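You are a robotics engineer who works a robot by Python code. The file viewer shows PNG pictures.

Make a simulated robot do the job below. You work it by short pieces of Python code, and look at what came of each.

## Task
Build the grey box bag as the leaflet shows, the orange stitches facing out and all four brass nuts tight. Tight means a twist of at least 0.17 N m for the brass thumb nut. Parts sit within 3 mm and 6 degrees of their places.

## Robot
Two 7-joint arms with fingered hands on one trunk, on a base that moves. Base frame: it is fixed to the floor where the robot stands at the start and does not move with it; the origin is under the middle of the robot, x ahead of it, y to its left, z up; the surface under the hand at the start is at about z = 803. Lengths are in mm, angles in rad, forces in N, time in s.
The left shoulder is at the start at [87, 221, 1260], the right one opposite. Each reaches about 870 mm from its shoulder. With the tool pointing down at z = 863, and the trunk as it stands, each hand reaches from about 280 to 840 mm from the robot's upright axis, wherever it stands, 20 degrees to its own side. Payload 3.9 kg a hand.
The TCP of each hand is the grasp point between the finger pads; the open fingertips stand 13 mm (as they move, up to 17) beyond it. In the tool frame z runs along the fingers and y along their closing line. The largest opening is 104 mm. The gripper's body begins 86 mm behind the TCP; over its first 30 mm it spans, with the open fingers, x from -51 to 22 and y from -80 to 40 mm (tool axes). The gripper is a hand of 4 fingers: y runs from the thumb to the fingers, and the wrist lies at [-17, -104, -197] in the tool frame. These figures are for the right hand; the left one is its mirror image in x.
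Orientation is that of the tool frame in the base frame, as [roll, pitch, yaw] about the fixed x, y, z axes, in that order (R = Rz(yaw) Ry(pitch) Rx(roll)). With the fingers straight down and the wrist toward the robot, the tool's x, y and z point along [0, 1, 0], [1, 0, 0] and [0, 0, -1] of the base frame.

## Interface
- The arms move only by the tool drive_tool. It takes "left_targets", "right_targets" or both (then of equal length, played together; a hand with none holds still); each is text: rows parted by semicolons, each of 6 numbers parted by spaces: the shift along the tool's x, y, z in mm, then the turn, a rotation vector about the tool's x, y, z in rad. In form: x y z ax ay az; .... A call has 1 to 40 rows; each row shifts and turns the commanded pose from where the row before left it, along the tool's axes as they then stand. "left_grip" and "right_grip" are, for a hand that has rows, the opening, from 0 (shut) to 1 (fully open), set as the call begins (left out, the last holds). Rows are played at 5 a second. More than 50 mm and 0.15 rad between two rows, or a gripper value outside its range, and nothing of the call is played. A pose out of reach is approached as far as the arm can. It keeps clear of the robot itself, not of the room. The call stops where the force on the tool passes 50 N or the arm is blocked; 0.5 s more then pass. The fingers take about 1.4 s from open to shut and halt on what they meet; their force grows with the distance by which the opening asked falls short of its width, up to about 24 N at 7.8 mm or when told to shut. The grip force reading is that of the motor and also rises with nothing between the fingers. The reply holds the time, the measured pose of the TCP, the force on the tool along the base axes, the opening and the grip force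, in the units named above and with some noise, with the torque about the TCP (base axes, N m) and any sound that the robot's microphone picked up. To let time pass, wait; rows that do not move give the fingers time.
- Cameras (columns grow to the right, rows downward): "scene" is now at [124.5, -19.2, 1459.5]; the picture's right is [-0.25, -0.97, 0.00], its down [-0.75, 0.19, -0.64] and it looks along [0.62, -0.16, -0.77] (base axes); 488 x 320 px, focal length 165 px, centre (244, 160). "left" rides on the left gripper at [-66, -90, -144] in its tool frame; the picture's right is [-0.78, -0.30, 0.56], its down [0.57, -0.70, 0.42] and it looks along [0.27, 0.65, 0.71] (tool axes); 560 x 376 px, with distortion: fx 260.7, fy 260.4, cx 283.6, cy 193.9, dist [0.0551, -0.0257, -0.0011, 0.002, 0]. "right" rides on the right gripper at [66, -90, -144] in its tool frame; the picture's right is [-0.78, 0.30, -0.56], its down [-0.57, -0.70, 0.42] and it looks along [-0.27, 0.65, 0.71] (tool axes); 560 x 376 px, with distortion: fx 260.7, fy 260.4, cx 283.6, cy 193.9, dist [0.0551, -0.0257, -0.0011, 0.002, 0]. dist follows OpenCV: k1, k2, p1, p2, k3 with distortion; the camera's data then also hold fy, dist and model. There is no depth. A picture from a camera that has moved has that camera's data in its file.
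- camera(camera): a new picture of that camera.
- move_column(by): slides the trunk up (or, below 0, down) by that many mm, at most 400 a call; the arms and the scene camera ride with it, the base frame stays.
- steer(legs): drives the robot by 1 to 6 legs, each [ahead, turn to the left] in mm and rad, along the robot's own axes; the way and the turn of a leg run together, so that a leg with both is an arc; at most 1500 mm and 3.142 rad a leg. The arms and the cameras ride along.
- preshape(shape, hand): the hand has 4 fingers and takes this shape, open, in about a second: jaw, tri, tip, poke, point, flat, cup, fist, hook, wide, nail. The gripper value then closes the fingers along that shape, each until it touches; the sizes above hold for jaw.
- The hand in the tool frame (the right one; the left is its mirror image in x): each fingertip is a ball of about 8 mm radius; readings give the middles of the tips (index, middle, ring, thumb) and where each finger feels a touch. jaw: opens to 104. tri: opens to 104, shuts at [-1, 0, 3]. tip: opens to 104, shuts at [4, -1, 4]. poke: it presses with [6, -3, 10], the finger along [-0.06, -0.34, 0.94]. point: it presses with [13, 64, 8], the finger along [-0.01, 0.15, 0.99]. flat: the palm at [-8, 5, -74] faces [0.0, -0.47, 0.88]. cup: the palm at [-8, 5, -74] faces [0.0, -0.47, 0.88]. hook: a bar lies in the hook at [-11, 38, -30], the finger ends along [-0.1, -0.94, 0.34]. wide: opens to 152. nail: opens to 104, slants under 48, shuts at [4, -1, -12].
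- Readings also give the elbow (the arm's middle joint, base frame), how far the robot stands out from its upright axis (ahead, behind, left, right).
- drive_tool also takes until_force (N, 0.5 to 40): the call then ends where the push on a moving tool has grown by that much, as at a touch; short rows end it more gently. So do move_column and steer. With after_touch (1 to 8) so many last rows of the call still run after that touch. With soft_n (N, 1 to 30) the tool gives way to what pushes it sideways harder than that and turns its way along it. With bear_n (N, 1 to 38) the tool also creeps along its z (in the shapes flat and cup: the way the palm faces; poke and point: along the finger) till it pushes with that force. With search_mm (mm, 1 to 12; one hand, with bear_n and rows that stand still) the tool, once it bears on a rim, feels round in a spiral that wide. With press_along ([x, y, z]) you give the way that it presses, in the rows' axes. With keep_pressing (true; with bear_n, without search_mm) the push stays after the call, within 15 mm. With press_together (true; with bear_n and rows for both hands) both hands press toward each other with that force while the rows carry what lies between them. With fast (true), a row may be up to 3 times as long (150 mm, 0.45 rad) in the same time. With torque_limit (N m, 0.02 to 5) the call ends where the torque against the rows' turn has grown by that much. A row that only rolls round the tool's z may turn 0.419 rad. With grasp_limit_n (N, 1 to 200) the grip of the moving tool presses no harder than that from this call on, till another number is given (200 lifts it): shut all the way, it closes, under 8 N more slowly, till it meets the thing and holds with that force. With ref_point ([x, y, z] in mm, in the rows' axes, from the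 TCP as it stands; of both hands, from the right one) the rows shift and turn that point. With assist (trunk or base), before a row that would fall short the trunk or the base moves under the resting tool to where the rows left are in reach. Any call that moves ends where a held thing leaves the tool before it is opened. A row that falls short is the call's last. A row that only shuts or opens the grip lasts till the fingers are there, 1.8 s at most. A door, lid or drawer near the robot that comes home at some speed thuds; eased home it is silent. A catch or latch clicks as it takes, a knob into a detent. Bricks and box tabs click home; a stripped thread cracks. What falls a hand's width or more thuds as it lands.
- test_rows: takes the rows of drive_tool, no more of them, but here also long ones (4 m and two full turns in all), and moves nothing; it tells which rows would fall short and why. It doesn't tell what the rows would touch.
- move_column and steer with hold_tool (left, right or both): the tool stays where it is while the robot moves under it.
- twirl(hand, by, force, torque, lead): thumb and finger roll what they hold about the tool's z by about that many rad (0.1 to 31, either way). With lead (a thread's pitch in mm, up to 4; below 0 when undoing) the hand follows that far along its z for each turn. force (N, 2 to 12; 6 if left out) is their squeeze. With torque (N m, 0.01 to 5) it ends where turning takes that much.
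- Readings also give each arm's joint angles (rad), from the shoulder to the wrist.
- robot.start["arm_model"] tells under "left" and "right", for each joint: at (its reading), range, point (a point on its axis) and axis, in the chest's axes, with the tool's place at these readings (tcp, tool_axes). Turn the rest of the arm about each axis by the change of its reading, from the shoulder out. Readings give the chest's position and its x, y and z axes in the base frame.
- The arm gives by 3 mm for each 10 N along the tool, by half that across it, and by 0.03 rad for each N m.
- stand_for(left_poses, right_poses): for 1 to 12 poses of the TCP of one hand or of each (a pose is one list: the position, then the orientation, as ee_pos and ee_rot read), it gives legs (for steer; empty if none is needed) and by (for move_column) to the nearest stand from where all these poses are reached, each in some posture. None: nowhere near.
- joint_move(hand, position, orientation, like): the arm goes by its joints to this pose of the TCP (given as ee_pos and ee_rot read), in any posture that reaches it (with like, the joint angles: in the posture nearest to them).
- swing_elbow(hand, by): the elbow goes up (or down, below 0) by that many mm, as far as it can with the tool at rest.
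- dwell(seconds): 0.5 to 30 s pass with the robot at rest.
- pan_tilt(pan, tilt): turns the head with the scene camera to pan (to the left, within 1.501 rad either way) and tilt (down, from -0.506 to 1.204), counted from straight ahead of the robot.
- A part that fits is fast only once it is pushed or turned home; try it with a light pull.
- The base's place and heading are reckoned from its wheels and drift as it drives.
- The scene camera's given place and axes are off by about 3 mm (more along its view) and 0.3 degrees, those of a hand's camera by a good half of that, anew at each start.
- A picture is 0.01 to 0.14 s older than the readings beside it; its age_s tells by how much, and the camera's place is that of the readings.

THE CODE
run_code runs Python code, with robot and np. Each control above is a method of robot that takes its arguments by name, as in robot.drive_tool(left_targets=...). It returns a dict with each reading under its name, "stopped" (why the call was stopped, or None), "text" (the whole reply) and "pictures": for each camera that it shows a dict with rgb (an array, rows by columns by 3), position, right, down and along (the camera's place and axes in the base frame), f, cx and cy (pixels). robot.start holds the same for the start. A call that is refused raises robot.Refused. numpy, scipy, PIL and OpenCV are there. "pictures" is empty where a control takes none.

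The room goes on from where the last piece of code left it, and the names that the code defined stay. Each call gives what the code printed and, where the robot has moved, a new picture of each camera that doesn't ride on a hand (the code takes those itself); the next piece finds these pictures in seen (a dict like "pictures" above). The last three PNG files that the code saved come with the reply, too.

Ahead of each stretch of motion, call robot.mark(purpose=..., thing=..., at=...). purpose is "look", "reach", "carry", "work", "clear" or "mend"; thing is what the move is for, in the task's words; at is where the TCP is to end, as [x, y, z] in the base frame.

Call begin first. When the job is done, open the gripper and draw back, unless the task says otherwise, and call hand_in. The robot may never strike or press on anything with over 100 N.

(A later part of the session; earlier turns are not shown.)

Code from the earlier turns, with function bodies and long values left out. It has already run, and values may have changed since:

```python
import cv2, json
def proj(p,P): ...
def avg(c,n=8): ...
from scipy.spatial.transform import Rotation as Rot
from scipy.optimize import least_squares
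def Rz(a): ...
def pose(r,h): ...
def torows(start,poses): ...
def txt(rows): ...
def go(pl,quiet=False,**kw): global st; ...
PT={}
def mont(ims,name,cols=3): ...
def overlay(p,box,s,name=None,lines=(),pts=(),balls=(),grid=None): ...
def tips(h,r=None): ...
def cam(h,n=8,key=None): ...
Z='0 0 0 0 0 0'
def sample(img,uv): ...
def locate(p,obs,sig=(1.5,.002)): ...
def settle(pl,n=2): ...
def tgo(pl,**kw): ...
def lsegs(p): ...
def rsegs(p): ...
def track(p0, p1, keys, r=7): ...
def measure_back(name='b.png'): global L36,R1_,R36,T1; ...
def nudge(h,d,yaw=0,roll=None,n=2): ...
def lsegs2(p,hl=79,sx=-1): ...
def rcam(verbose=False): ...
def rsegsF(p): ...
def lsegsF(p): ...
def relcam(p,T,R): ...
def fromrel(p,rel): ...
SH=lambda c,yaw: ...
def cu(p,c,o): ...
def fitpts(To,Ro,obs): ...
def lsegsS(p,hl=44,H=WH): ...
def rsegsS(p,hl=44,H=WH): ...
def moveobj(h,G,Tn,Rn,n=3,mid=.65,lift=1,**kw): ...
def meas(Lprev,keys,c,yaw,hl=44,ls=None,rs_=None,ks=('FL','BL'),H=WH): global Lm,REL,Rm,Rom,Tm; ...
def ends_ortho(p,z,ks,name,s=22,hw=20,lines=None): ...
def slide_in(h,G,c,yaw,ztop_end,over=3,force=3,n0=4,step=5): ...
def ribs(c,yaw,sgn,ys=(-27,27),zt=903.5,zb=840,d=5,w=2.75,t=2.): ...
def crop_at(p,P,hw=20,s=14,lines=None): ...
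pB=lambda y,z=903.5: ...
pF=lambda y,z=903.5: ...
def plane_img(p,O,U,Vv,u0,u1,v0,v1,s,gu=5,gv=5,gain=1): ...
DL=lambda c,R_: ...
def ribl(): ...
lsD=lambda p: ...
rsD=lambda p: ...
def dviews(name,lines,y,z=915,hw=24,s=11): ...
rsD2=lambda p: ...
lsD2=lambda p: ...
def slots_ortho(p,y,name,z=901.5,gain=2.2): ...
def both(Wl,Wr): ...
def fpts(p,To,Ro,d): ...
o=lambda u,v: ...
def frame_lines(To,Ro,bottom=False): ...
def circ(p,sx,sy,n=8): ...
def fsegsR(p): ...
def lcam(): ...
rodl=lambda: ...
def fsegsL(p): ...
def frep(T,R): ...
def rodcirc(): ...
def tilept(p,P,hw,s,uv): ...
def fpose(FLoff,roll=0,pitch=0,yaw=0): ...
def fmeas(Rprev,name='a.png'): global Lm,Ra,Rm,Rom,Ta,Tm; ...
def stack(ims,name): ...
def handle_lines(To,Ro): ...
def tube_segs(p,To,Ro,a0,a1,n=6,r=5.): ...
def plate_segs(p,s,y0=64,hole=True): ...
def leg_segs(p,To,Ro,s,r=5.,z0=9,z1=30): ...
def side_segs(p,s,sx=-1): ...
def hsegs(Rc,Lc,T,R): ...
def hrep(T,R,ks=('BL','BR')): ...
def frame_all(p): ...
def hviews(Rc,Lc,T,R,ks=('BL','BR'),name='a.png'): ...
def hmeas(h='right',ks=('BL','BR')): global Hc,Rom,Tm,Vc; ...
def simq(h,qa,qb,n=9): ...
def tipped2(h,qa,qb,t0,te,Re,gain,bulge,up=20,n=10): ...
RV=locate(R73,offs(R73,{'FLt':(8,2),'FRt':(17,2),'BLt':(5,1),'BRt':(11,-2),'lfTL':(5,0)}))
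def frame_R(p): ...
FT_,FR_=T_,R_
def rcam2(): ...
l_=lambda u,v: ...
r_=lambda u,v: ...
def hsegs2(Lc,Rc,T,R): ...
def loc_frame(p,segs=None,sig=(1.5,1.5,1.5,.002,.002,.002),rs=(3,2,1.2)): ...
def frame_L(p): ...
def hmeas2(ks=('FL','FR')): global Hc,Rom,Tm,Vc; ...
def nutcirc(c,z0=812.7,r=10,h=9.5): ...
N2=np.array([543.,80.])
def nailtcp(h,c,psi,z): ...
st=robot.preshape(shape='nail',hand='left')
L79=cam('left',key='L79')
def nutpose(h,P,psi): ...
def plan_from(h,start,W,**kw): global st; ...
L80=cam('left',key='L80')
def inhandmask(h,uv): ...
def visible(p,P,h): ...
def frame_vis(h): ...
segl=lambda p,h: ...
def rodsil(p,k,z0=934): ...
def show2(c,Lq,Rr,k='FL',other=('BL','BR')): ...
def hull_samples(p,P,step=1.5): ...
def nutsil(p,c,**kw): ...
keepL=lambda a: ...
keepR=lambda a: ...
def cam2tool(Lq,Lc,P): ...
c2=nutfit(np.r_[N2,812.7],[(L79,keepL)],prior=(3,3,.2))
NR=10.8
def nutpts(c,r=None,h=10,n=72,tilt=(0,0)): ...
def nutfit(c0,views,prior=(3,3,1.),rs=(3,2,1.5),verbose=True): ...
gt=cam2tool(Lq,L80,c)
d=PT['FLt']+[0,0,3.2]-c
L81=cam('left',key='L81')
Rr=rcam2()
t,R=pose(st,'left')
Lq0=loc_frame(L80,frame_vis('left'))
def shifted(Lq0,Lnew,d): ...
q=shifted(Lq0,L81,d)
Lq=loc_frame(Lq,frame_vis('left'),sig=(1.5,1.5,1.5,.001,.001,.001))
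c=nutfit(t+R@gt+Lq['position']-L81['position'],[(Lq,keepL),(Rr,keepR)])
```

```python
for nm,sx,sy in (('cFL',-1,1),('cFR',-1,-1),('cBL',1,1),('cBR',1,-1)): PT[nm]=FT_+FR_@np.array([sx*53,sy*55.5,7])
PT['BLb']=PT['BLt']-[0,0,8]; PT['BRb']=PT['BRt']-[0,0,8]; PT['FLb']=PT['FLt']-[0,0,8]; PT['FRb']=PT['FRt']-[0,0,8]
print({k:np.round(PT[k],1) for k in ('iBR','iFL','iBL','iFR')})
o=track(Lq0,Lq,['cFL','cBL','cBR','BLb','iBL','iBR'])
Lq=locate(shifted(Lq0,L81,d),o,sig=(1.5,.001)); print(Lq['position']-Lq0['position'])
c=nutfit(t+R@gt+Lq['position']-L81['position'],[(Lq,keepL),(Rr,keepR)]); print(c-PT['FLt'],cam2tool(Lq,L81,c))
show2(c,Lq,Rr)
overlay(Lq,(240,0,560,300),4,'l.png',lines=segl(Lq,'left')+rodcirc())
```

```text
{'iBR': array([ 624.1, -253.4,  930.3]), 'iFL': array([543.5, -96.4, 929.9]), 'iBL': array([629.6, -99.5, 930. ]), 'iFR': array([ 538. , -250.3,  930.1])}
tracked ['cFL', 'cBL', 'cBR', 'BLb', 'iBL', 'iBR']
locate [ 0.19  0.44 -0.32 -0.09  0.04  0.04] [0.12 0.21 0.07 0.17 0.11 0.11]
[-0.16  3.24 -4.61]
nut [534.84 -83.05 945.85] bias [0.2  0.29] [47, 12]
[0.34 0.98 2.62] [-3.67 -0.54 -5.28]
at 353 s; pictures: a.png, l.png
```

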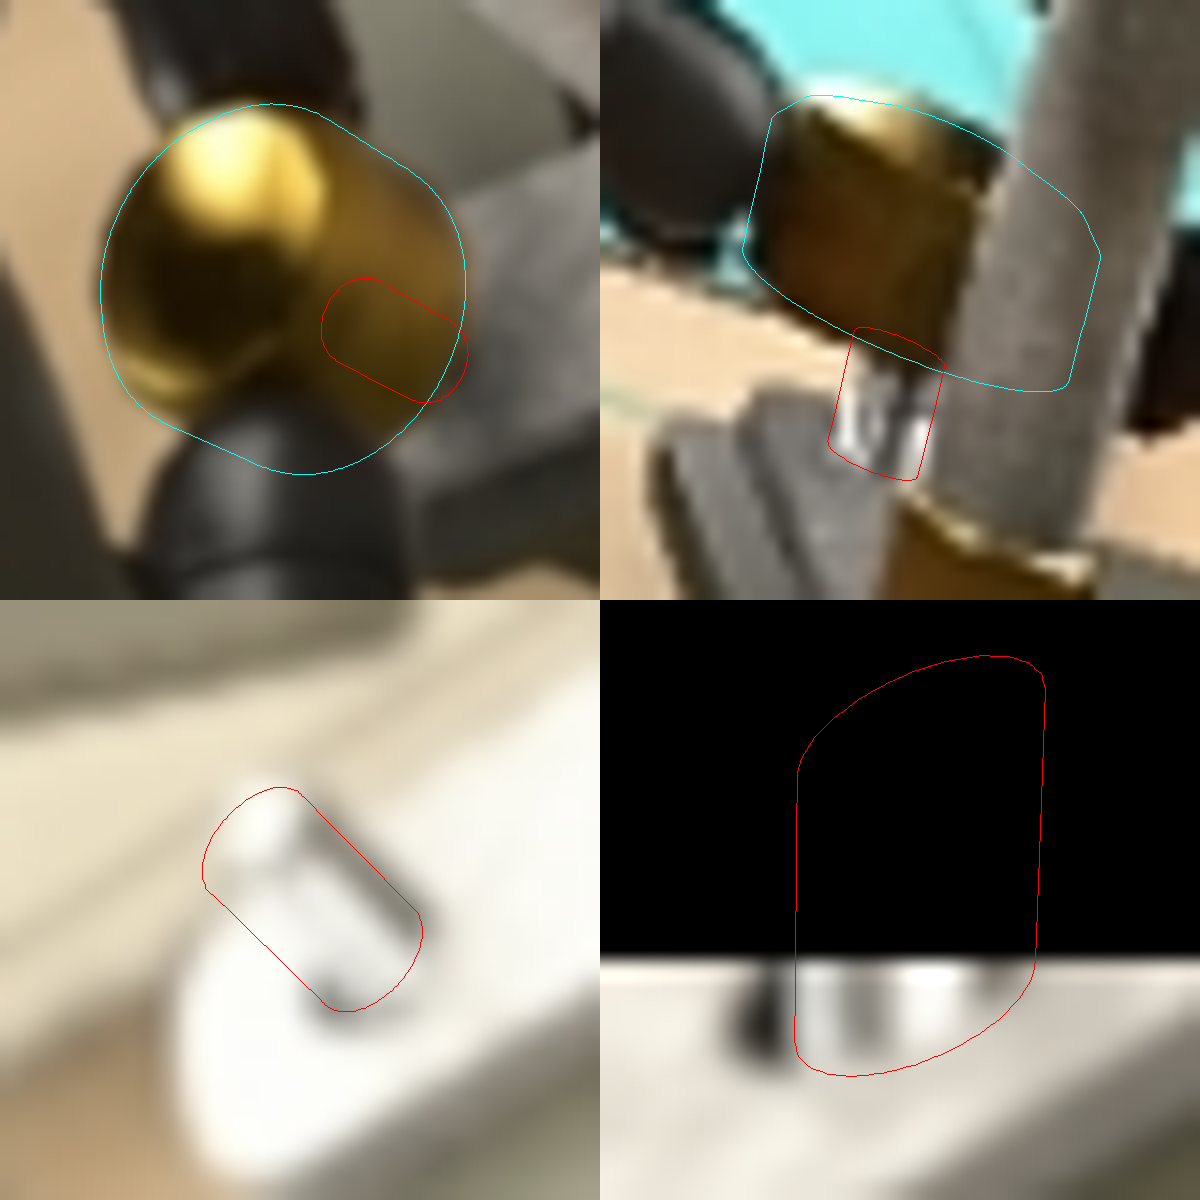

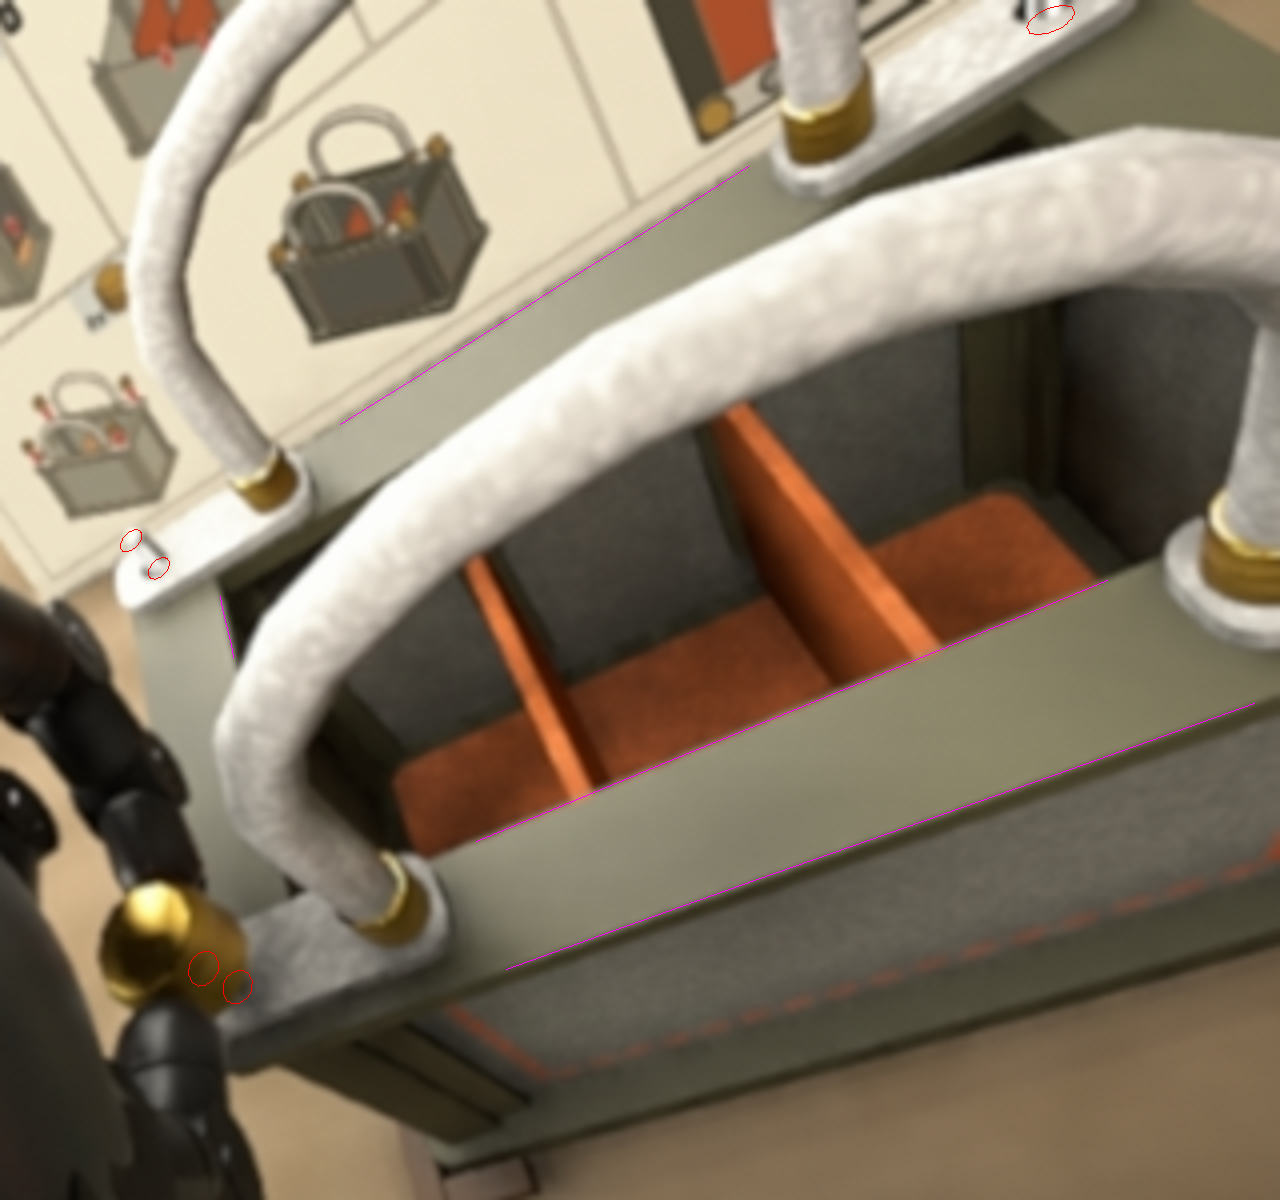

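```python
Lp=Lq; ee_p=pose(st,'left')[0]
t,R=pose(st,'left')
P=[(t+[-0.2,-0.6,-z],R) for z in (1,2,3,4,5,6,7)]
go({'left_targets':txt(torows((t,R),P))},until_force=1.5)
def look(h,Lp,d,keys,k,key=None,Rr=None,keepv=keepR):
    Ln=cam(h,key=key); q=shifted(Lp,Ln,d)
    o=track(Lp,q,keys); q=locate(q,o,sig=(1.5,.002)); print('cam moved',q['position']-Lp['position'])
    return Ln,q
L82,Lq=look('left',Lp,[-.2,-.6,-4],['cFL','cBL','cBR','BLb','iBL','iBR'],'FL','L82'); Rr=rcam2()
c=nutfit(c+Lq['position']-Lp['position'],[(Lq,keepL),(Rr,keepR)]); print(c-PT['FLt'],cam2tool(Lq,L82,c))
show2(c,Lq,Rr,other=())
```

```text
t 355.1 stopped None
left [536.3 -79.1 935.5] [-3.138, 0.0, 1.744] F [-0.6  0.2 -0.7] M [-0.02, -0.01, -0.02] w 16.8 g 5.0
left joints allow a turn about the tool's z of: [3.84, -0.873]
left_touch [[-7.8, 8.1, -11.4], None, None, [-1.3, -11.7, -13.9]]
tracked ['cFL', 'cBL', 'cBR', 'BLb', 'iBL', 'iBR']
locate [ 1.74 -0.71 -3.02  1.85 -1.11  0.15] [0.45 0.21 1.97 0.24 0.28 5.3 ]
cam moved [ 1.54 -1.31 -7.02]
tracked ['BLt', 'BRt', 'lfTL', 'jFL']
locate [-0.04  0.01 -0.04  0.07 -0.   -0.02] [0.12 0.11 0.01 0.03]
nut [535.86 -84.45 940.13] bias [0.06 0.4 ] [50, 15]
[ 1.36 -0.42 -3.09] [-3.9  -1.25 -6.36]
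at 355 s; pictures: scene, a.png
```

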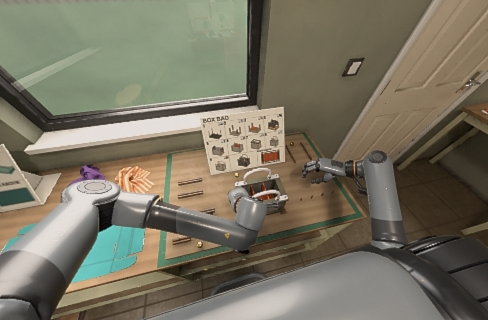

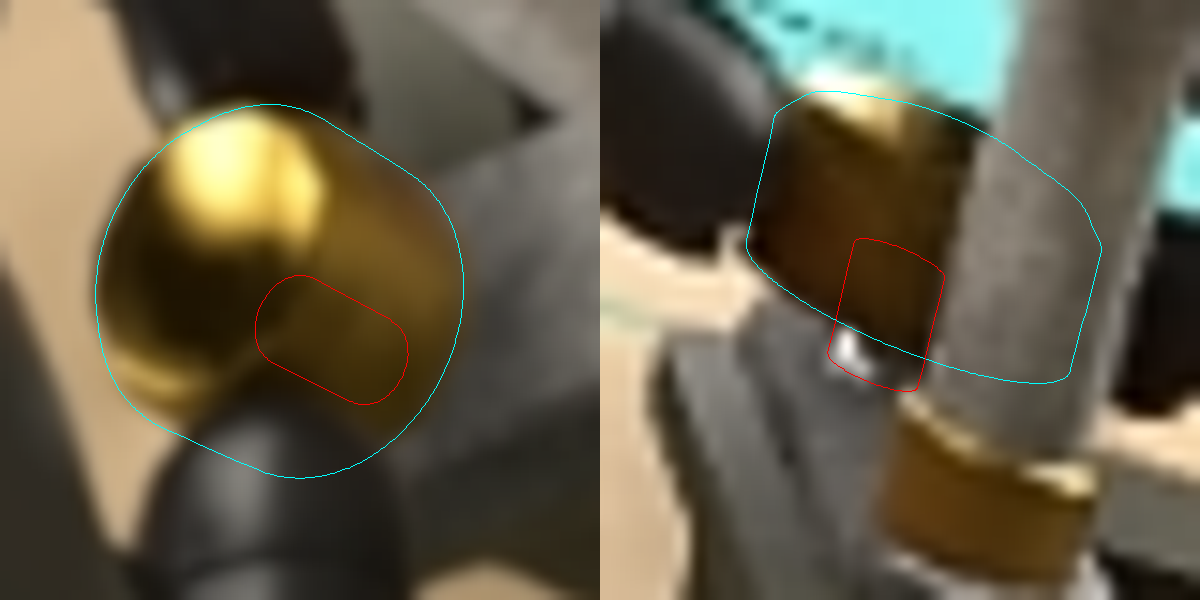

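```python
Lp=Lq
t,R=pose(st,'left')
P=[(t+[-0.3,0,-z],R) for z in (1,2,3,4,5,6)]
go({'left_targets':txt(torows((t,R),P))},until_force=1.5)
L83,Lq=look('left',Lp,[0,0,-2.5],['cFL','cBL','BLb','iBL'],'FL','L83'); Rr=rcam2()
c=nutfit(c+Lq['position']-Lp['position'],[(Lq,keepL),(Rr,keepR)]); print(c-PT['FLt'],cam2tool(Lq,L83,c))
show2(c,Lq,Rr,other=())
```

```text
t 356.2 stopped stopped in row 3 (left hand): the force on the tool changed by as much as was asked; the commanded pose now lies on the row's line, as far along as the tool got
left [535.3 -79.1 933.6] [-3.138, 0.0, 1.744] F [ 0.4 -0.5 -1.5] M [0.02, -0.02, 0.0] w 16.8 g 4.5
left joints allow a turn about the tool's z of: [3.84, -0.873]
stopped in row 3 (left hand): the force on the tool changed by as much as was asked; the commanded pose now lies on the row's line, as far along as the tool got
left_touch [[-8.2, 8.0, -12.4], None, None, [-0.5, -11.8, -13.9]]
tracked ['cFL', 'cBL', 'BLb', 'iBL']
locate [-0.25  0.19  0.71  0.04 -0.19 -0.31] [0.12 0.15 0.16 0.35]
cam moved [-0.25  0.19 -1.79]
tracked ['BLt', 'BRt', 'lfTL', 'jFL']
locate [-0.04  0.01 -0.04  0.07 -0.   -0.02] [0.12 0.11 0.01 0.03]
nut [535.2  -84.44 938.37] bias [0.05 0.41] [48, 15]
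[ 0.7  -0.41 -4.86] [-3.98 -1.73 -6.37]
at 356 s; pictures: scene, a.png
```

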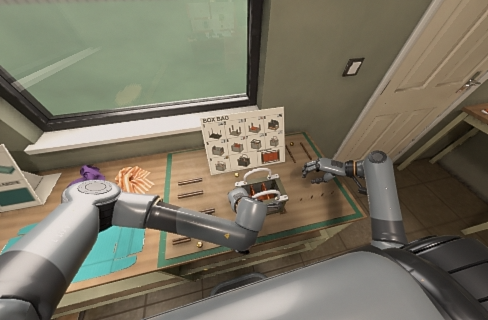

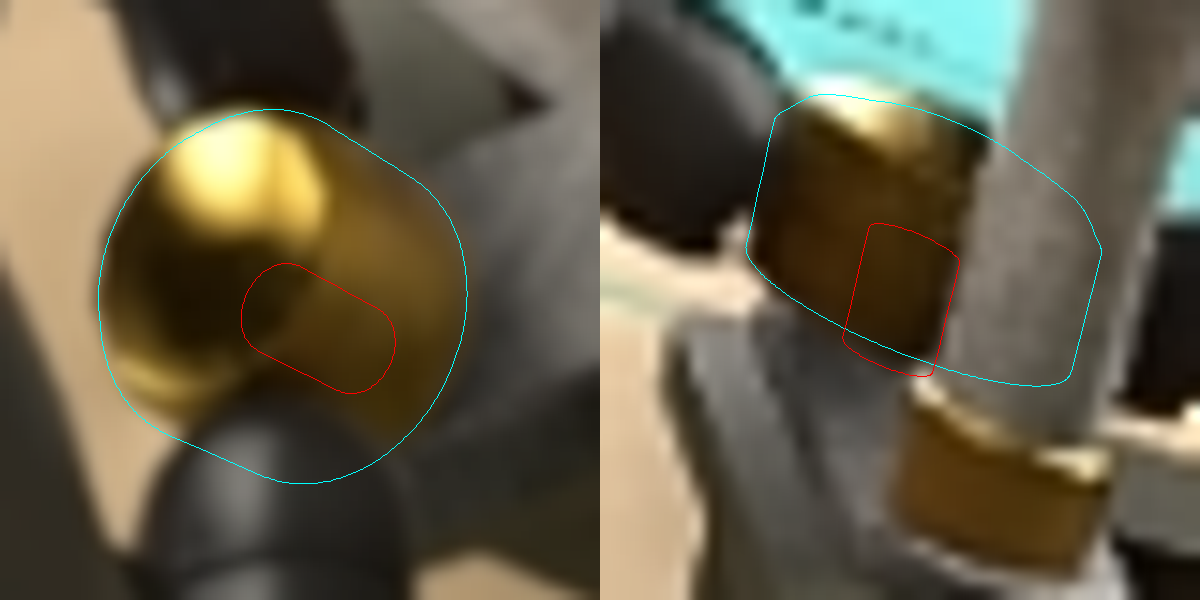

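```python
Lp=Lq
robot.mark(purpose='work',thing='brass nut',at=(pose(st,'left')[0]-[0,0,4]).tolist())
go({'left_targets':'; '.join([Z]*2)},bear_n=2)
L84,Lq=look('left',Lp,[0,0,-1],['cFL','cBL','BLb','iBL'],'FL','L84'); Rr=rcam2()
c=nutfit(c+Lq['position']-Lp['position'],[(Lq,keepL),(Rr,keepR)]); print(c-PT['FLt'],cam2tool(Lq,L84,c))
show2(c,Lq,Rr,other=())
```

```text
t 357.0 stopped None
left [534.8 -78.7 933.6] [-3.14, 0.001, 1.744] F [ 0.  -0.1  2. ] M [-0.02, 0.02, 0.04] w 16.8 g 4.9
left joints allow a turn about the tool's z of: [3.84, -0.873]
left_mean force [-0.43, 0.49, 0.06]
left_touch [[-8.5, 7.9, -11.8], None, None, [-0.3, -12.2, -13.5]]
tracked ['cFL', 'cBL', 'BLb', 'iBL']
locate [ 0.14 -0.02  0.17 -0.05 -0.01 -0.37] [0.1  0.06 0.15 0.37]
cam moved [ 0.14 -0.02 -0.83]
tracked ['BLt', 'BRt', 'lfTL', 'jFL']
locate [-0.11  0.15  0.04 -0.   -0.07  0.15] [0.11 0.08 0.03 0.11]
nut [535.73 -84.07 937.78] bias [0.13 0.27] [49, 14]
[ 1.23 -0.04 -5.44] [-3.62 -1.29 -6.61]
at 357 s; pictures: scene, a.png
```

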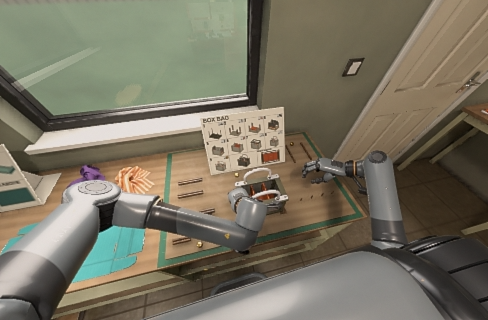

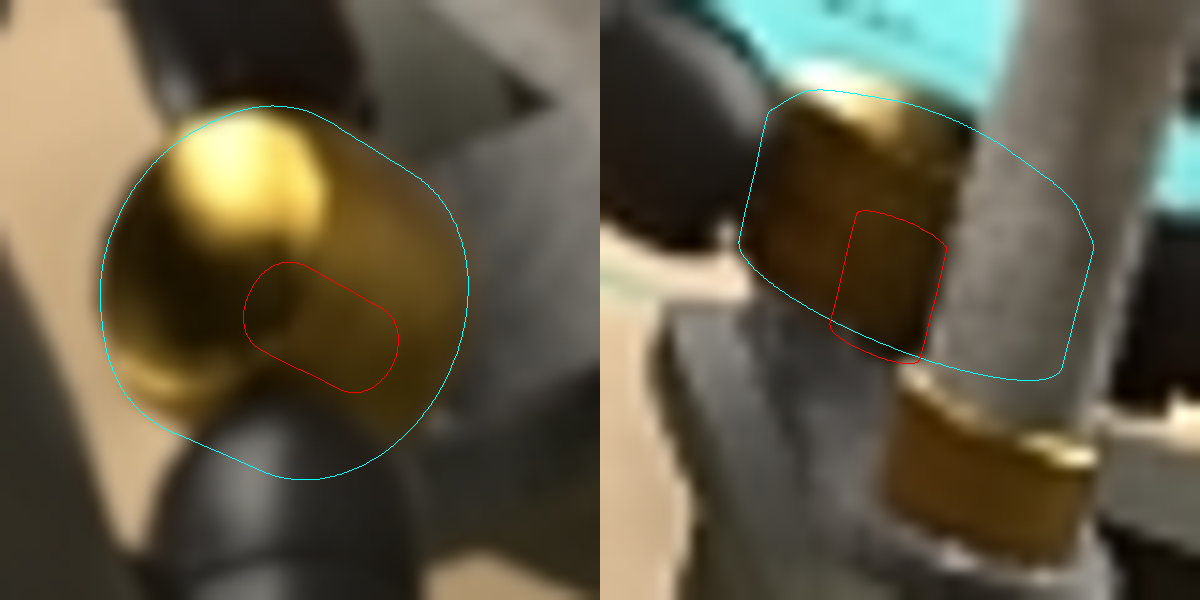

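```python
Lp=Lq; cp=c.copy()
st=robot.twirl(hand='left',by=6.3,lead=1.0,torque=0.22,force=6); print(st['text'])
L85,Lq=look('left',Lp,[0,0,-1],['cFL','cBL','BLb','iBL'],'FL','L85'); Rr=rcam2()
c=nutfit(c+[0,0,-1],[(Lq,keepL),(Rr,keepR)]); print(c-PT['FLt'],cam2tool(Lq,L85,c))
show2(c,Lq,Rr,other=())
overlay(Lq,(200,120,420,340),5,'l.png')
```

```text
time: 372.7
left_ee_pos: [547.6, -88.0, 938.4]
left_ee_rot: [3.133, 0.009, -0.303]
left_contact_force: [1.9, -1.6, 0.0]
left_mean force: [0.8, -1.35, 0.36]
left_moment: [0.01, 0.03, 0.03]
left_width: 0.2
left_grasp_force: 6.3
left_shape: nail
left_fingertips: [[-7.6, 5.2, -12.1], [10.9, -2.8, -55.7], [30.6, -6.2, -62.9], [0.0, -4.6, -13.2]]
left_joint angles: [1.742, 0.454, -2.323, 1.74, 0.405, 0.269, 0.944]
left_elbow: [526.1, 230.5, 1396.3]
right_ee_pos: [574.0, -381.6, 965.7]
right_ee_rot: [2.703, -0.152, 2.403]
right_contact_force: [-0.2, 1.0, 0.2]
right_mean force: [0.04, 0.0, -0.17]
right_moment: [0.01, -0.01, 0.01]
right_width: 27.2
right_grasp_force: 0.1
right_shape: tri
right_fingertips: [[9.1, 21.8, 3.8], [-11.5, 21.8, 4.5], [-29.6, -6.8, -54.8], [-0.2, -23.0, 3.2]]
right_joint angles: [-0.194, 0.4, 0.541, 1.833, 1.508, -1.511, -1.049]
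right_elbow: [180.0, -348.4, 1077.7]
trunk travel left (down, up): [-791.0, 149.0]
robot x, y, heading: [147.3, -3.7, 0.001]
stands out: [502.0, 235.0, 295.0, 595.0]
chest position: [147.1, -0.9, 1338.0]
chest axes: [[1.0, 0.0002, -0.0004], [-0.0002, 1.0, 0.0004], [0.0004, -0.0004, 1.0]]
head pan, tilt: [-0.251, 0.88]
fingers rolled: 1.047
strokes: 2
stopped: the grip shut on nothing
tracked []
Traceback (most recent call last):
  File "code230", line 3, in <module>
    L85,Lq=look('left',Lp,[0,0,-1],['cFL','cBL','BLb','iBL'],'FL','L85'); Rr=rcam2()
           ~~~~^^^^^^^^^^^^^^^^^^^^^^^^^^^^^^^^^^^^^^^^^^^^^^^^^^^^^^^^^
  File "code227", line 7, in look
    o=track(Lp,q,keys); q=locate(q,o,sig=(1.5,.002)); print('cam moved',q['position']-Lp['position'])
                          ~~~~~~^^^^^^^^^^^^^^^^^^^^
  File "code32", line 5, in locate
    x=least_squares(f,np.zeros(6),x_scale=s,loss='soft_l1',f_scale=2).x; q=corr(p,np.zeros(6),x)
      ~~~~~~~~~~~~~^^^^^^^^^^^^^^^^^^^^^^^^^^^^^^^^^^^^^^^^^^^^^^^^^^
  File "code32", line 4, in <lambda>
    f=lambda x:np.r_[((proj(corr(p,np.zeros(6),x),P)-U)/.4).ravel(),x/s]
                       ~~~~~~~~~~~~~~~~~~~~~~~~~~~~~^~
ValueError: operands could not be broadcast together with shapes (0,2) (0,)
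at 373 s; pictures: scene
```

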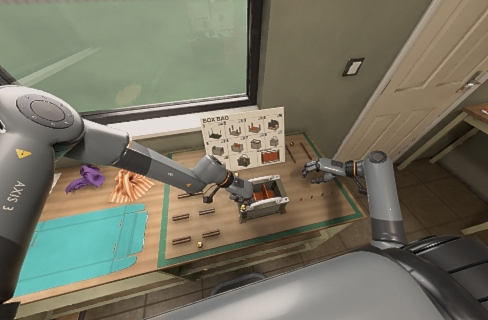

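```python
L85=cam('left',key='L85'); 
overlay(L85,(0,0,560,376),2.5,'l.png',lines=frame_lines(FT_,FR_)+rodcirc())
q=dict(RV); q['rgb']=avg('right')['rgb']
overlay(q,(0,0,300,300),4,'r.png',lines=frame_lines(FT_,FR_)+rodcirc())
S=avg('scene'); overlay(S,(160,130,320,260),7,'s.png')
print(tips('left'))
```

```text
[[ 538.93  -90.63  950.61]
 [ 559.46  -88.27  993.97]
 [ 579.36  -90.87 1000.97]
 [ 549.12  -83.54  951.56]]
at 373 s; pictures: l.png, r.png, s.png
```

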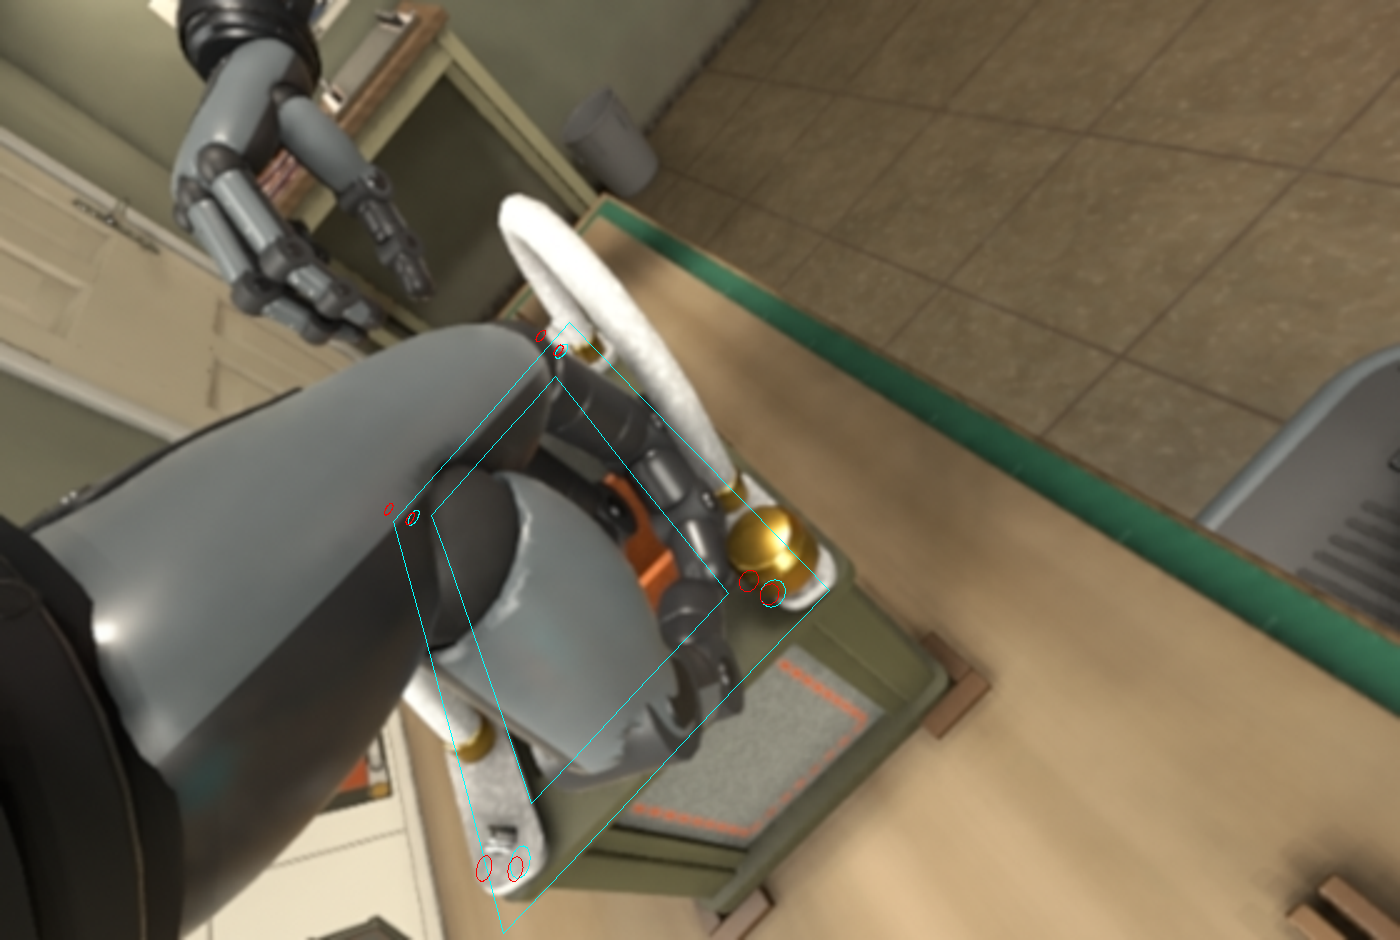

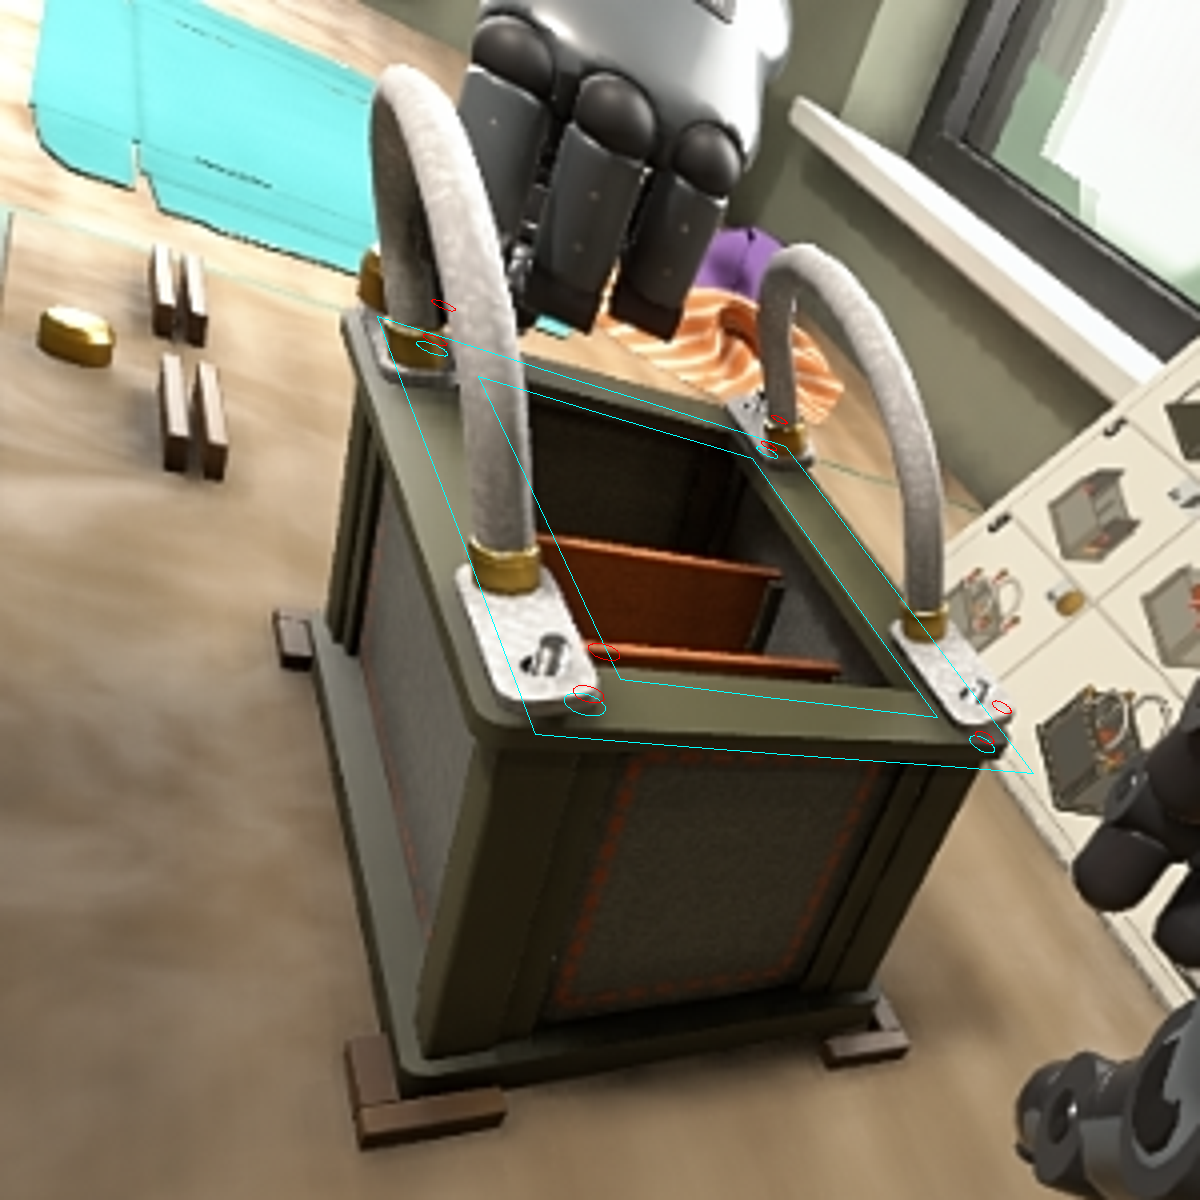

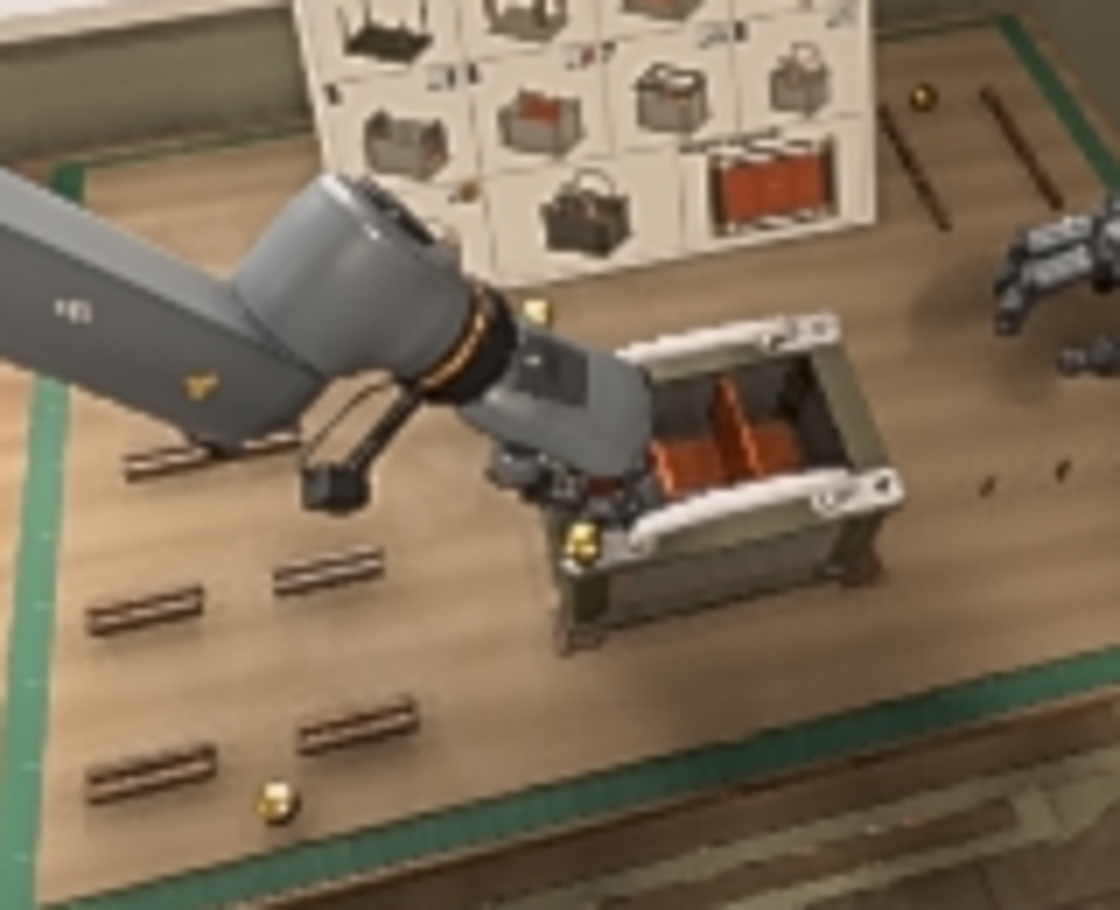

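```python
R85=q
mont([overlay(Rr,(50,120,250,320),4.5),overlay(R85,(50,120,250,320),4.5)],'a.png',2)
mont([overlay(Rr,(70,10,170,110),9),overlay(R85,(70,10,170,110),9)],'b.png',2)
overlay(L85,(240,170,420,330),7,'l.png',balls=[(c_,8) for c_ in tips('left')[[0,3]]])
```

```text
at 373 s; pictures: a.png, b.png, l.png
```

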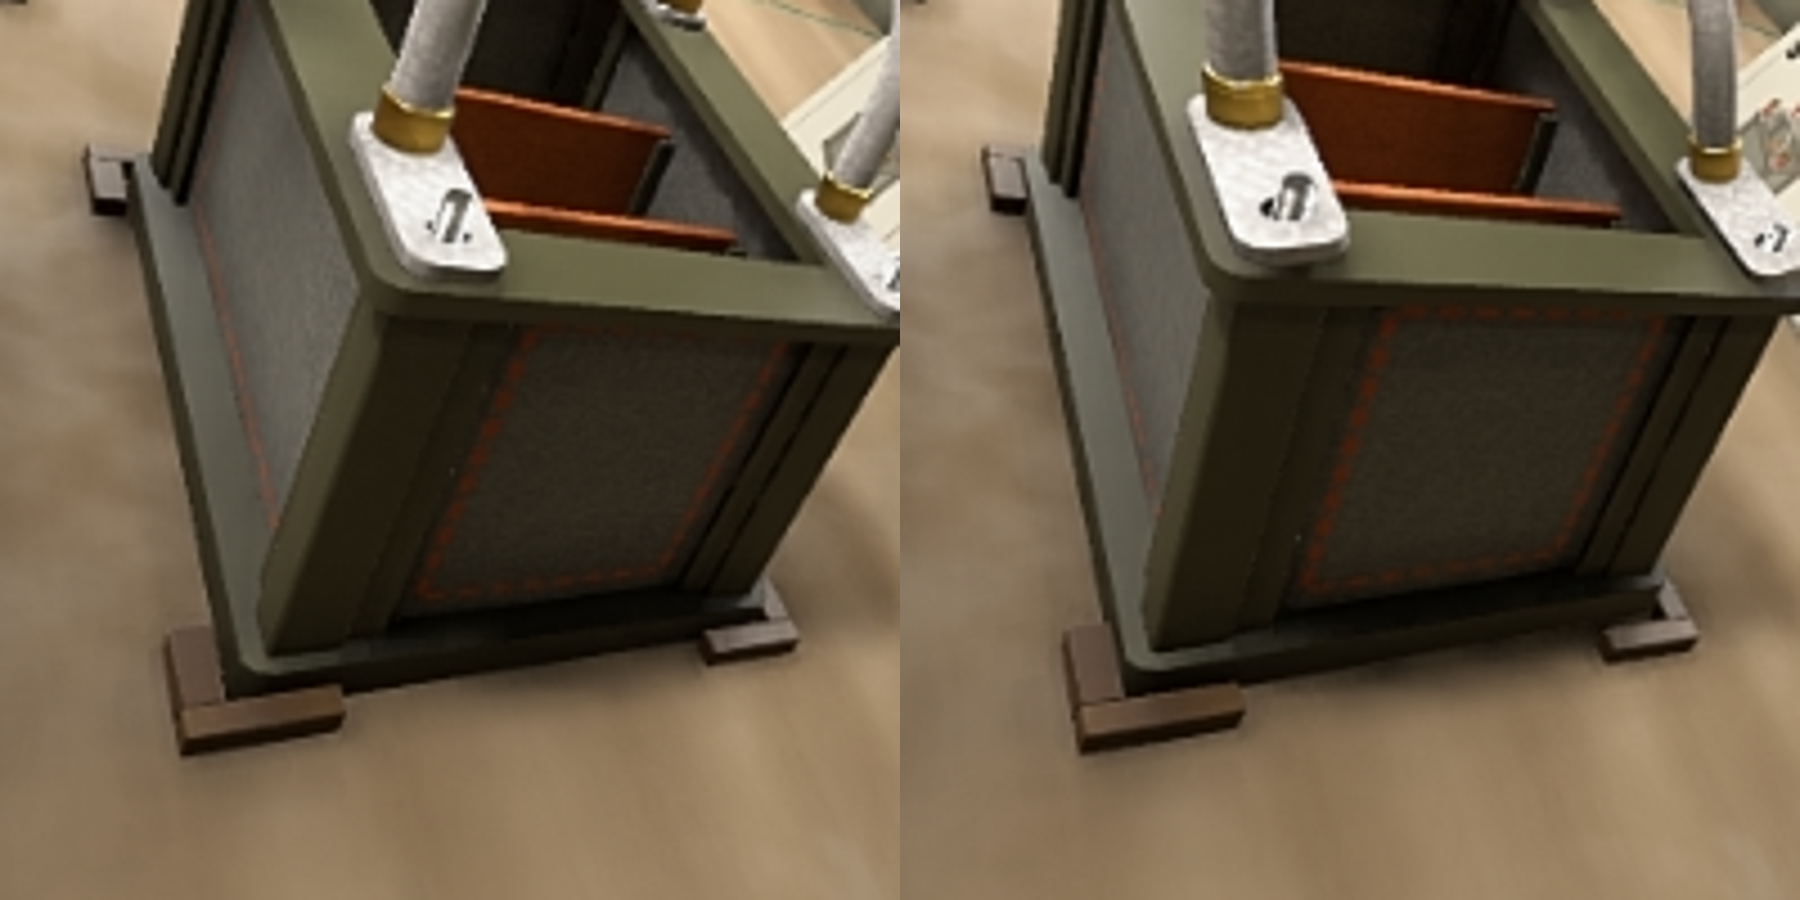

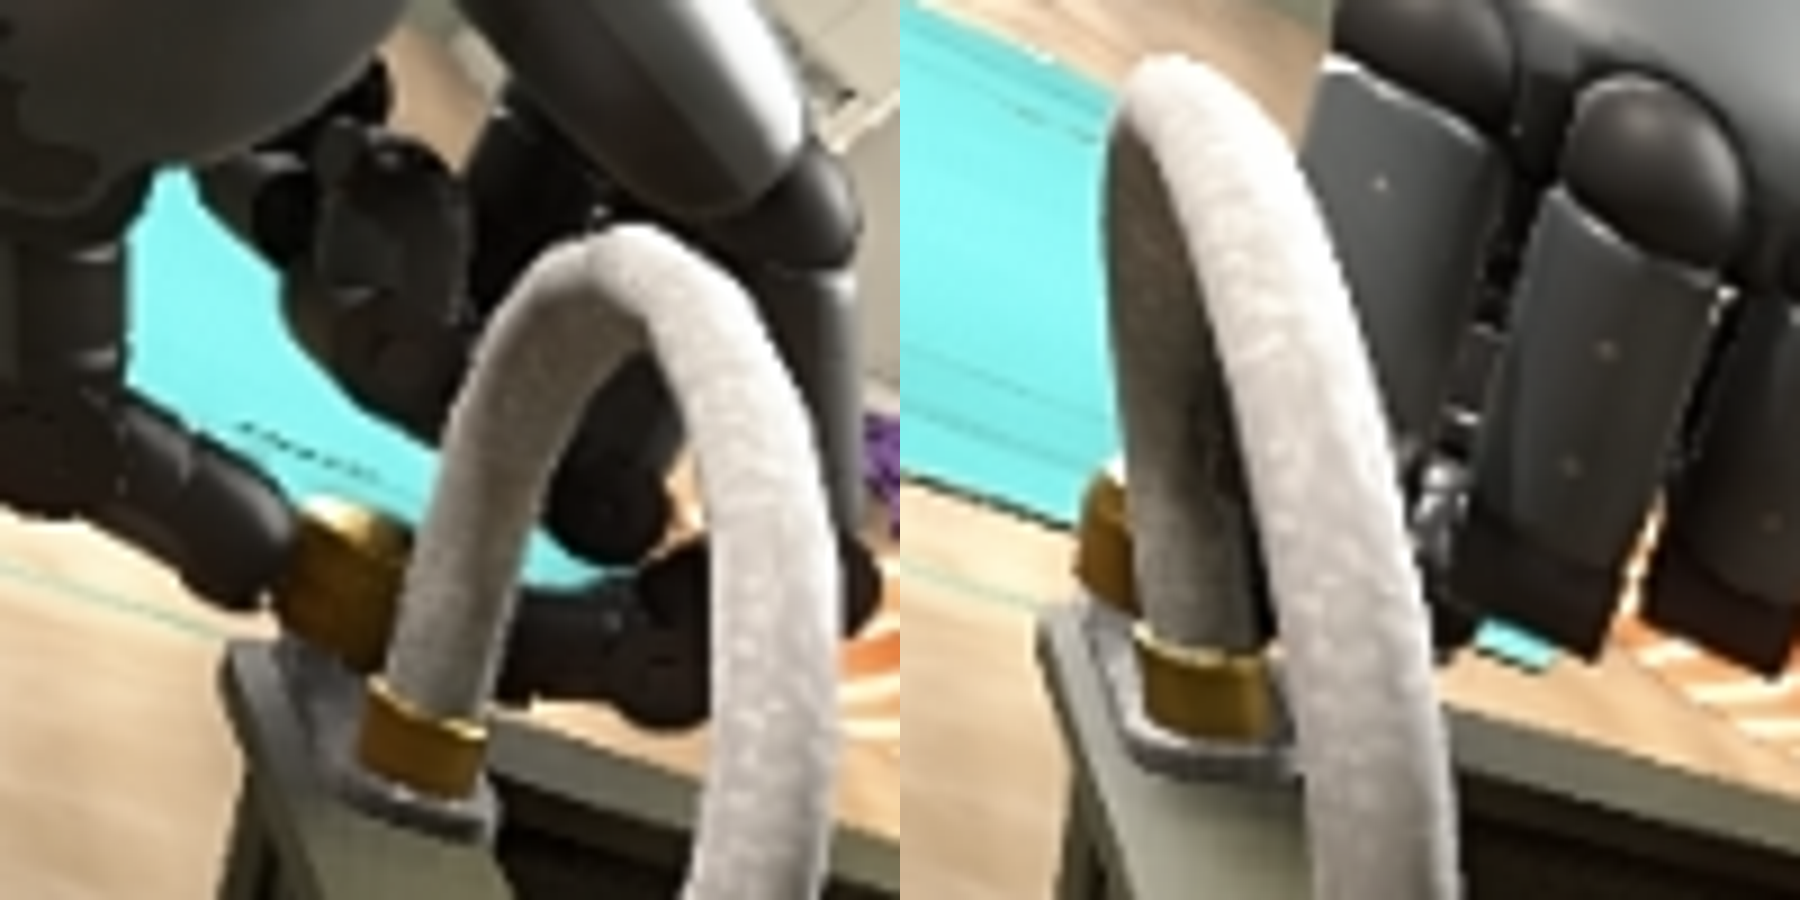

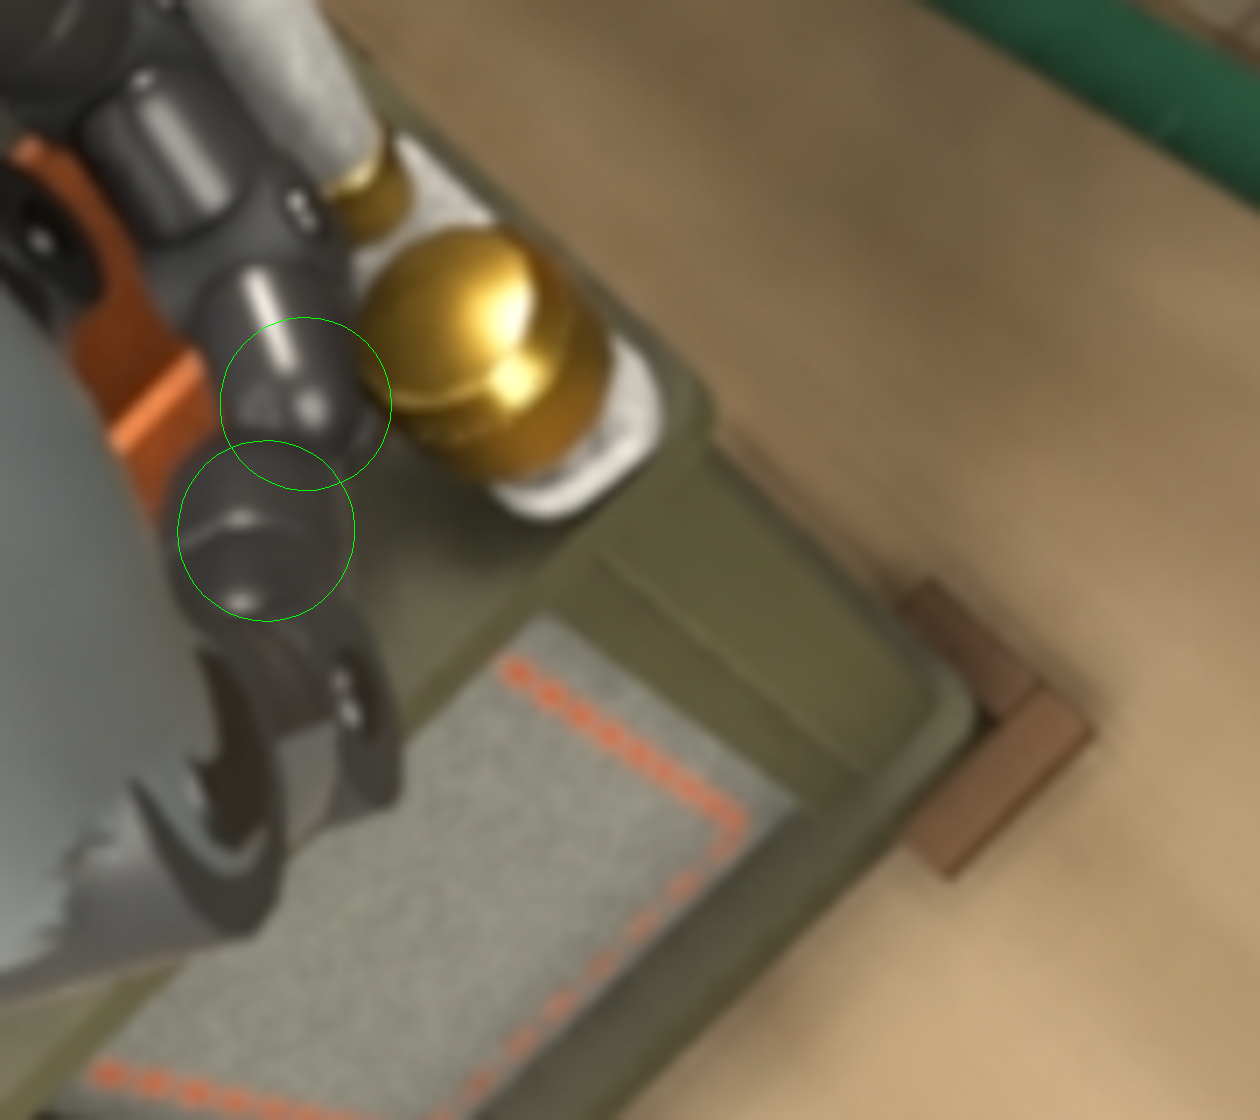

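```python
t,R=pose(st,'left'); pc=np.array([-4.3,-1.5,0]); c0=t+R@pc
P=[]
for s in np.linspace(0,1,11)[1:]:
    Rn=Rz(12*s*s)@R; P.append((c0+np.array([14*s,0,1.5*s])-Rn@pc,Rn))
pl=settle({'left_targets':txt(torows((t,R),P))},2)
robot.mark(purpose='mend',thing='box bag tilted by the finger',at=P[-1][0].tolist())
tgo(pl)
L86=cam('left',key='L86'); 
overlay(L86,(0,0,560,376),2.5,'l.png',lines=frame_lines(FT_,FR_)+rodcirc())
R86=dict(RV); R86['rgb']=avg('right')['rgb']
overlay(R86,(0,0,300,300),4,'r.png',lines=frame_lines(FT_,FR_)+rodcirc())
```

```text
t 375.3 stopped None
left [561.9 -86.9 939.7] [3.127, 0.018, -0.092] F [-0.6 -0.1 -1.1] M [0.0, 0.0, 0.03] w 0.2 g 5.3
left joints allow a turn about the tool's z of: [1.745, -2.967]
left_mean force [0.17, 0.23, -0.1]
at 375 s; pictures: scene, l.png, r.png
```

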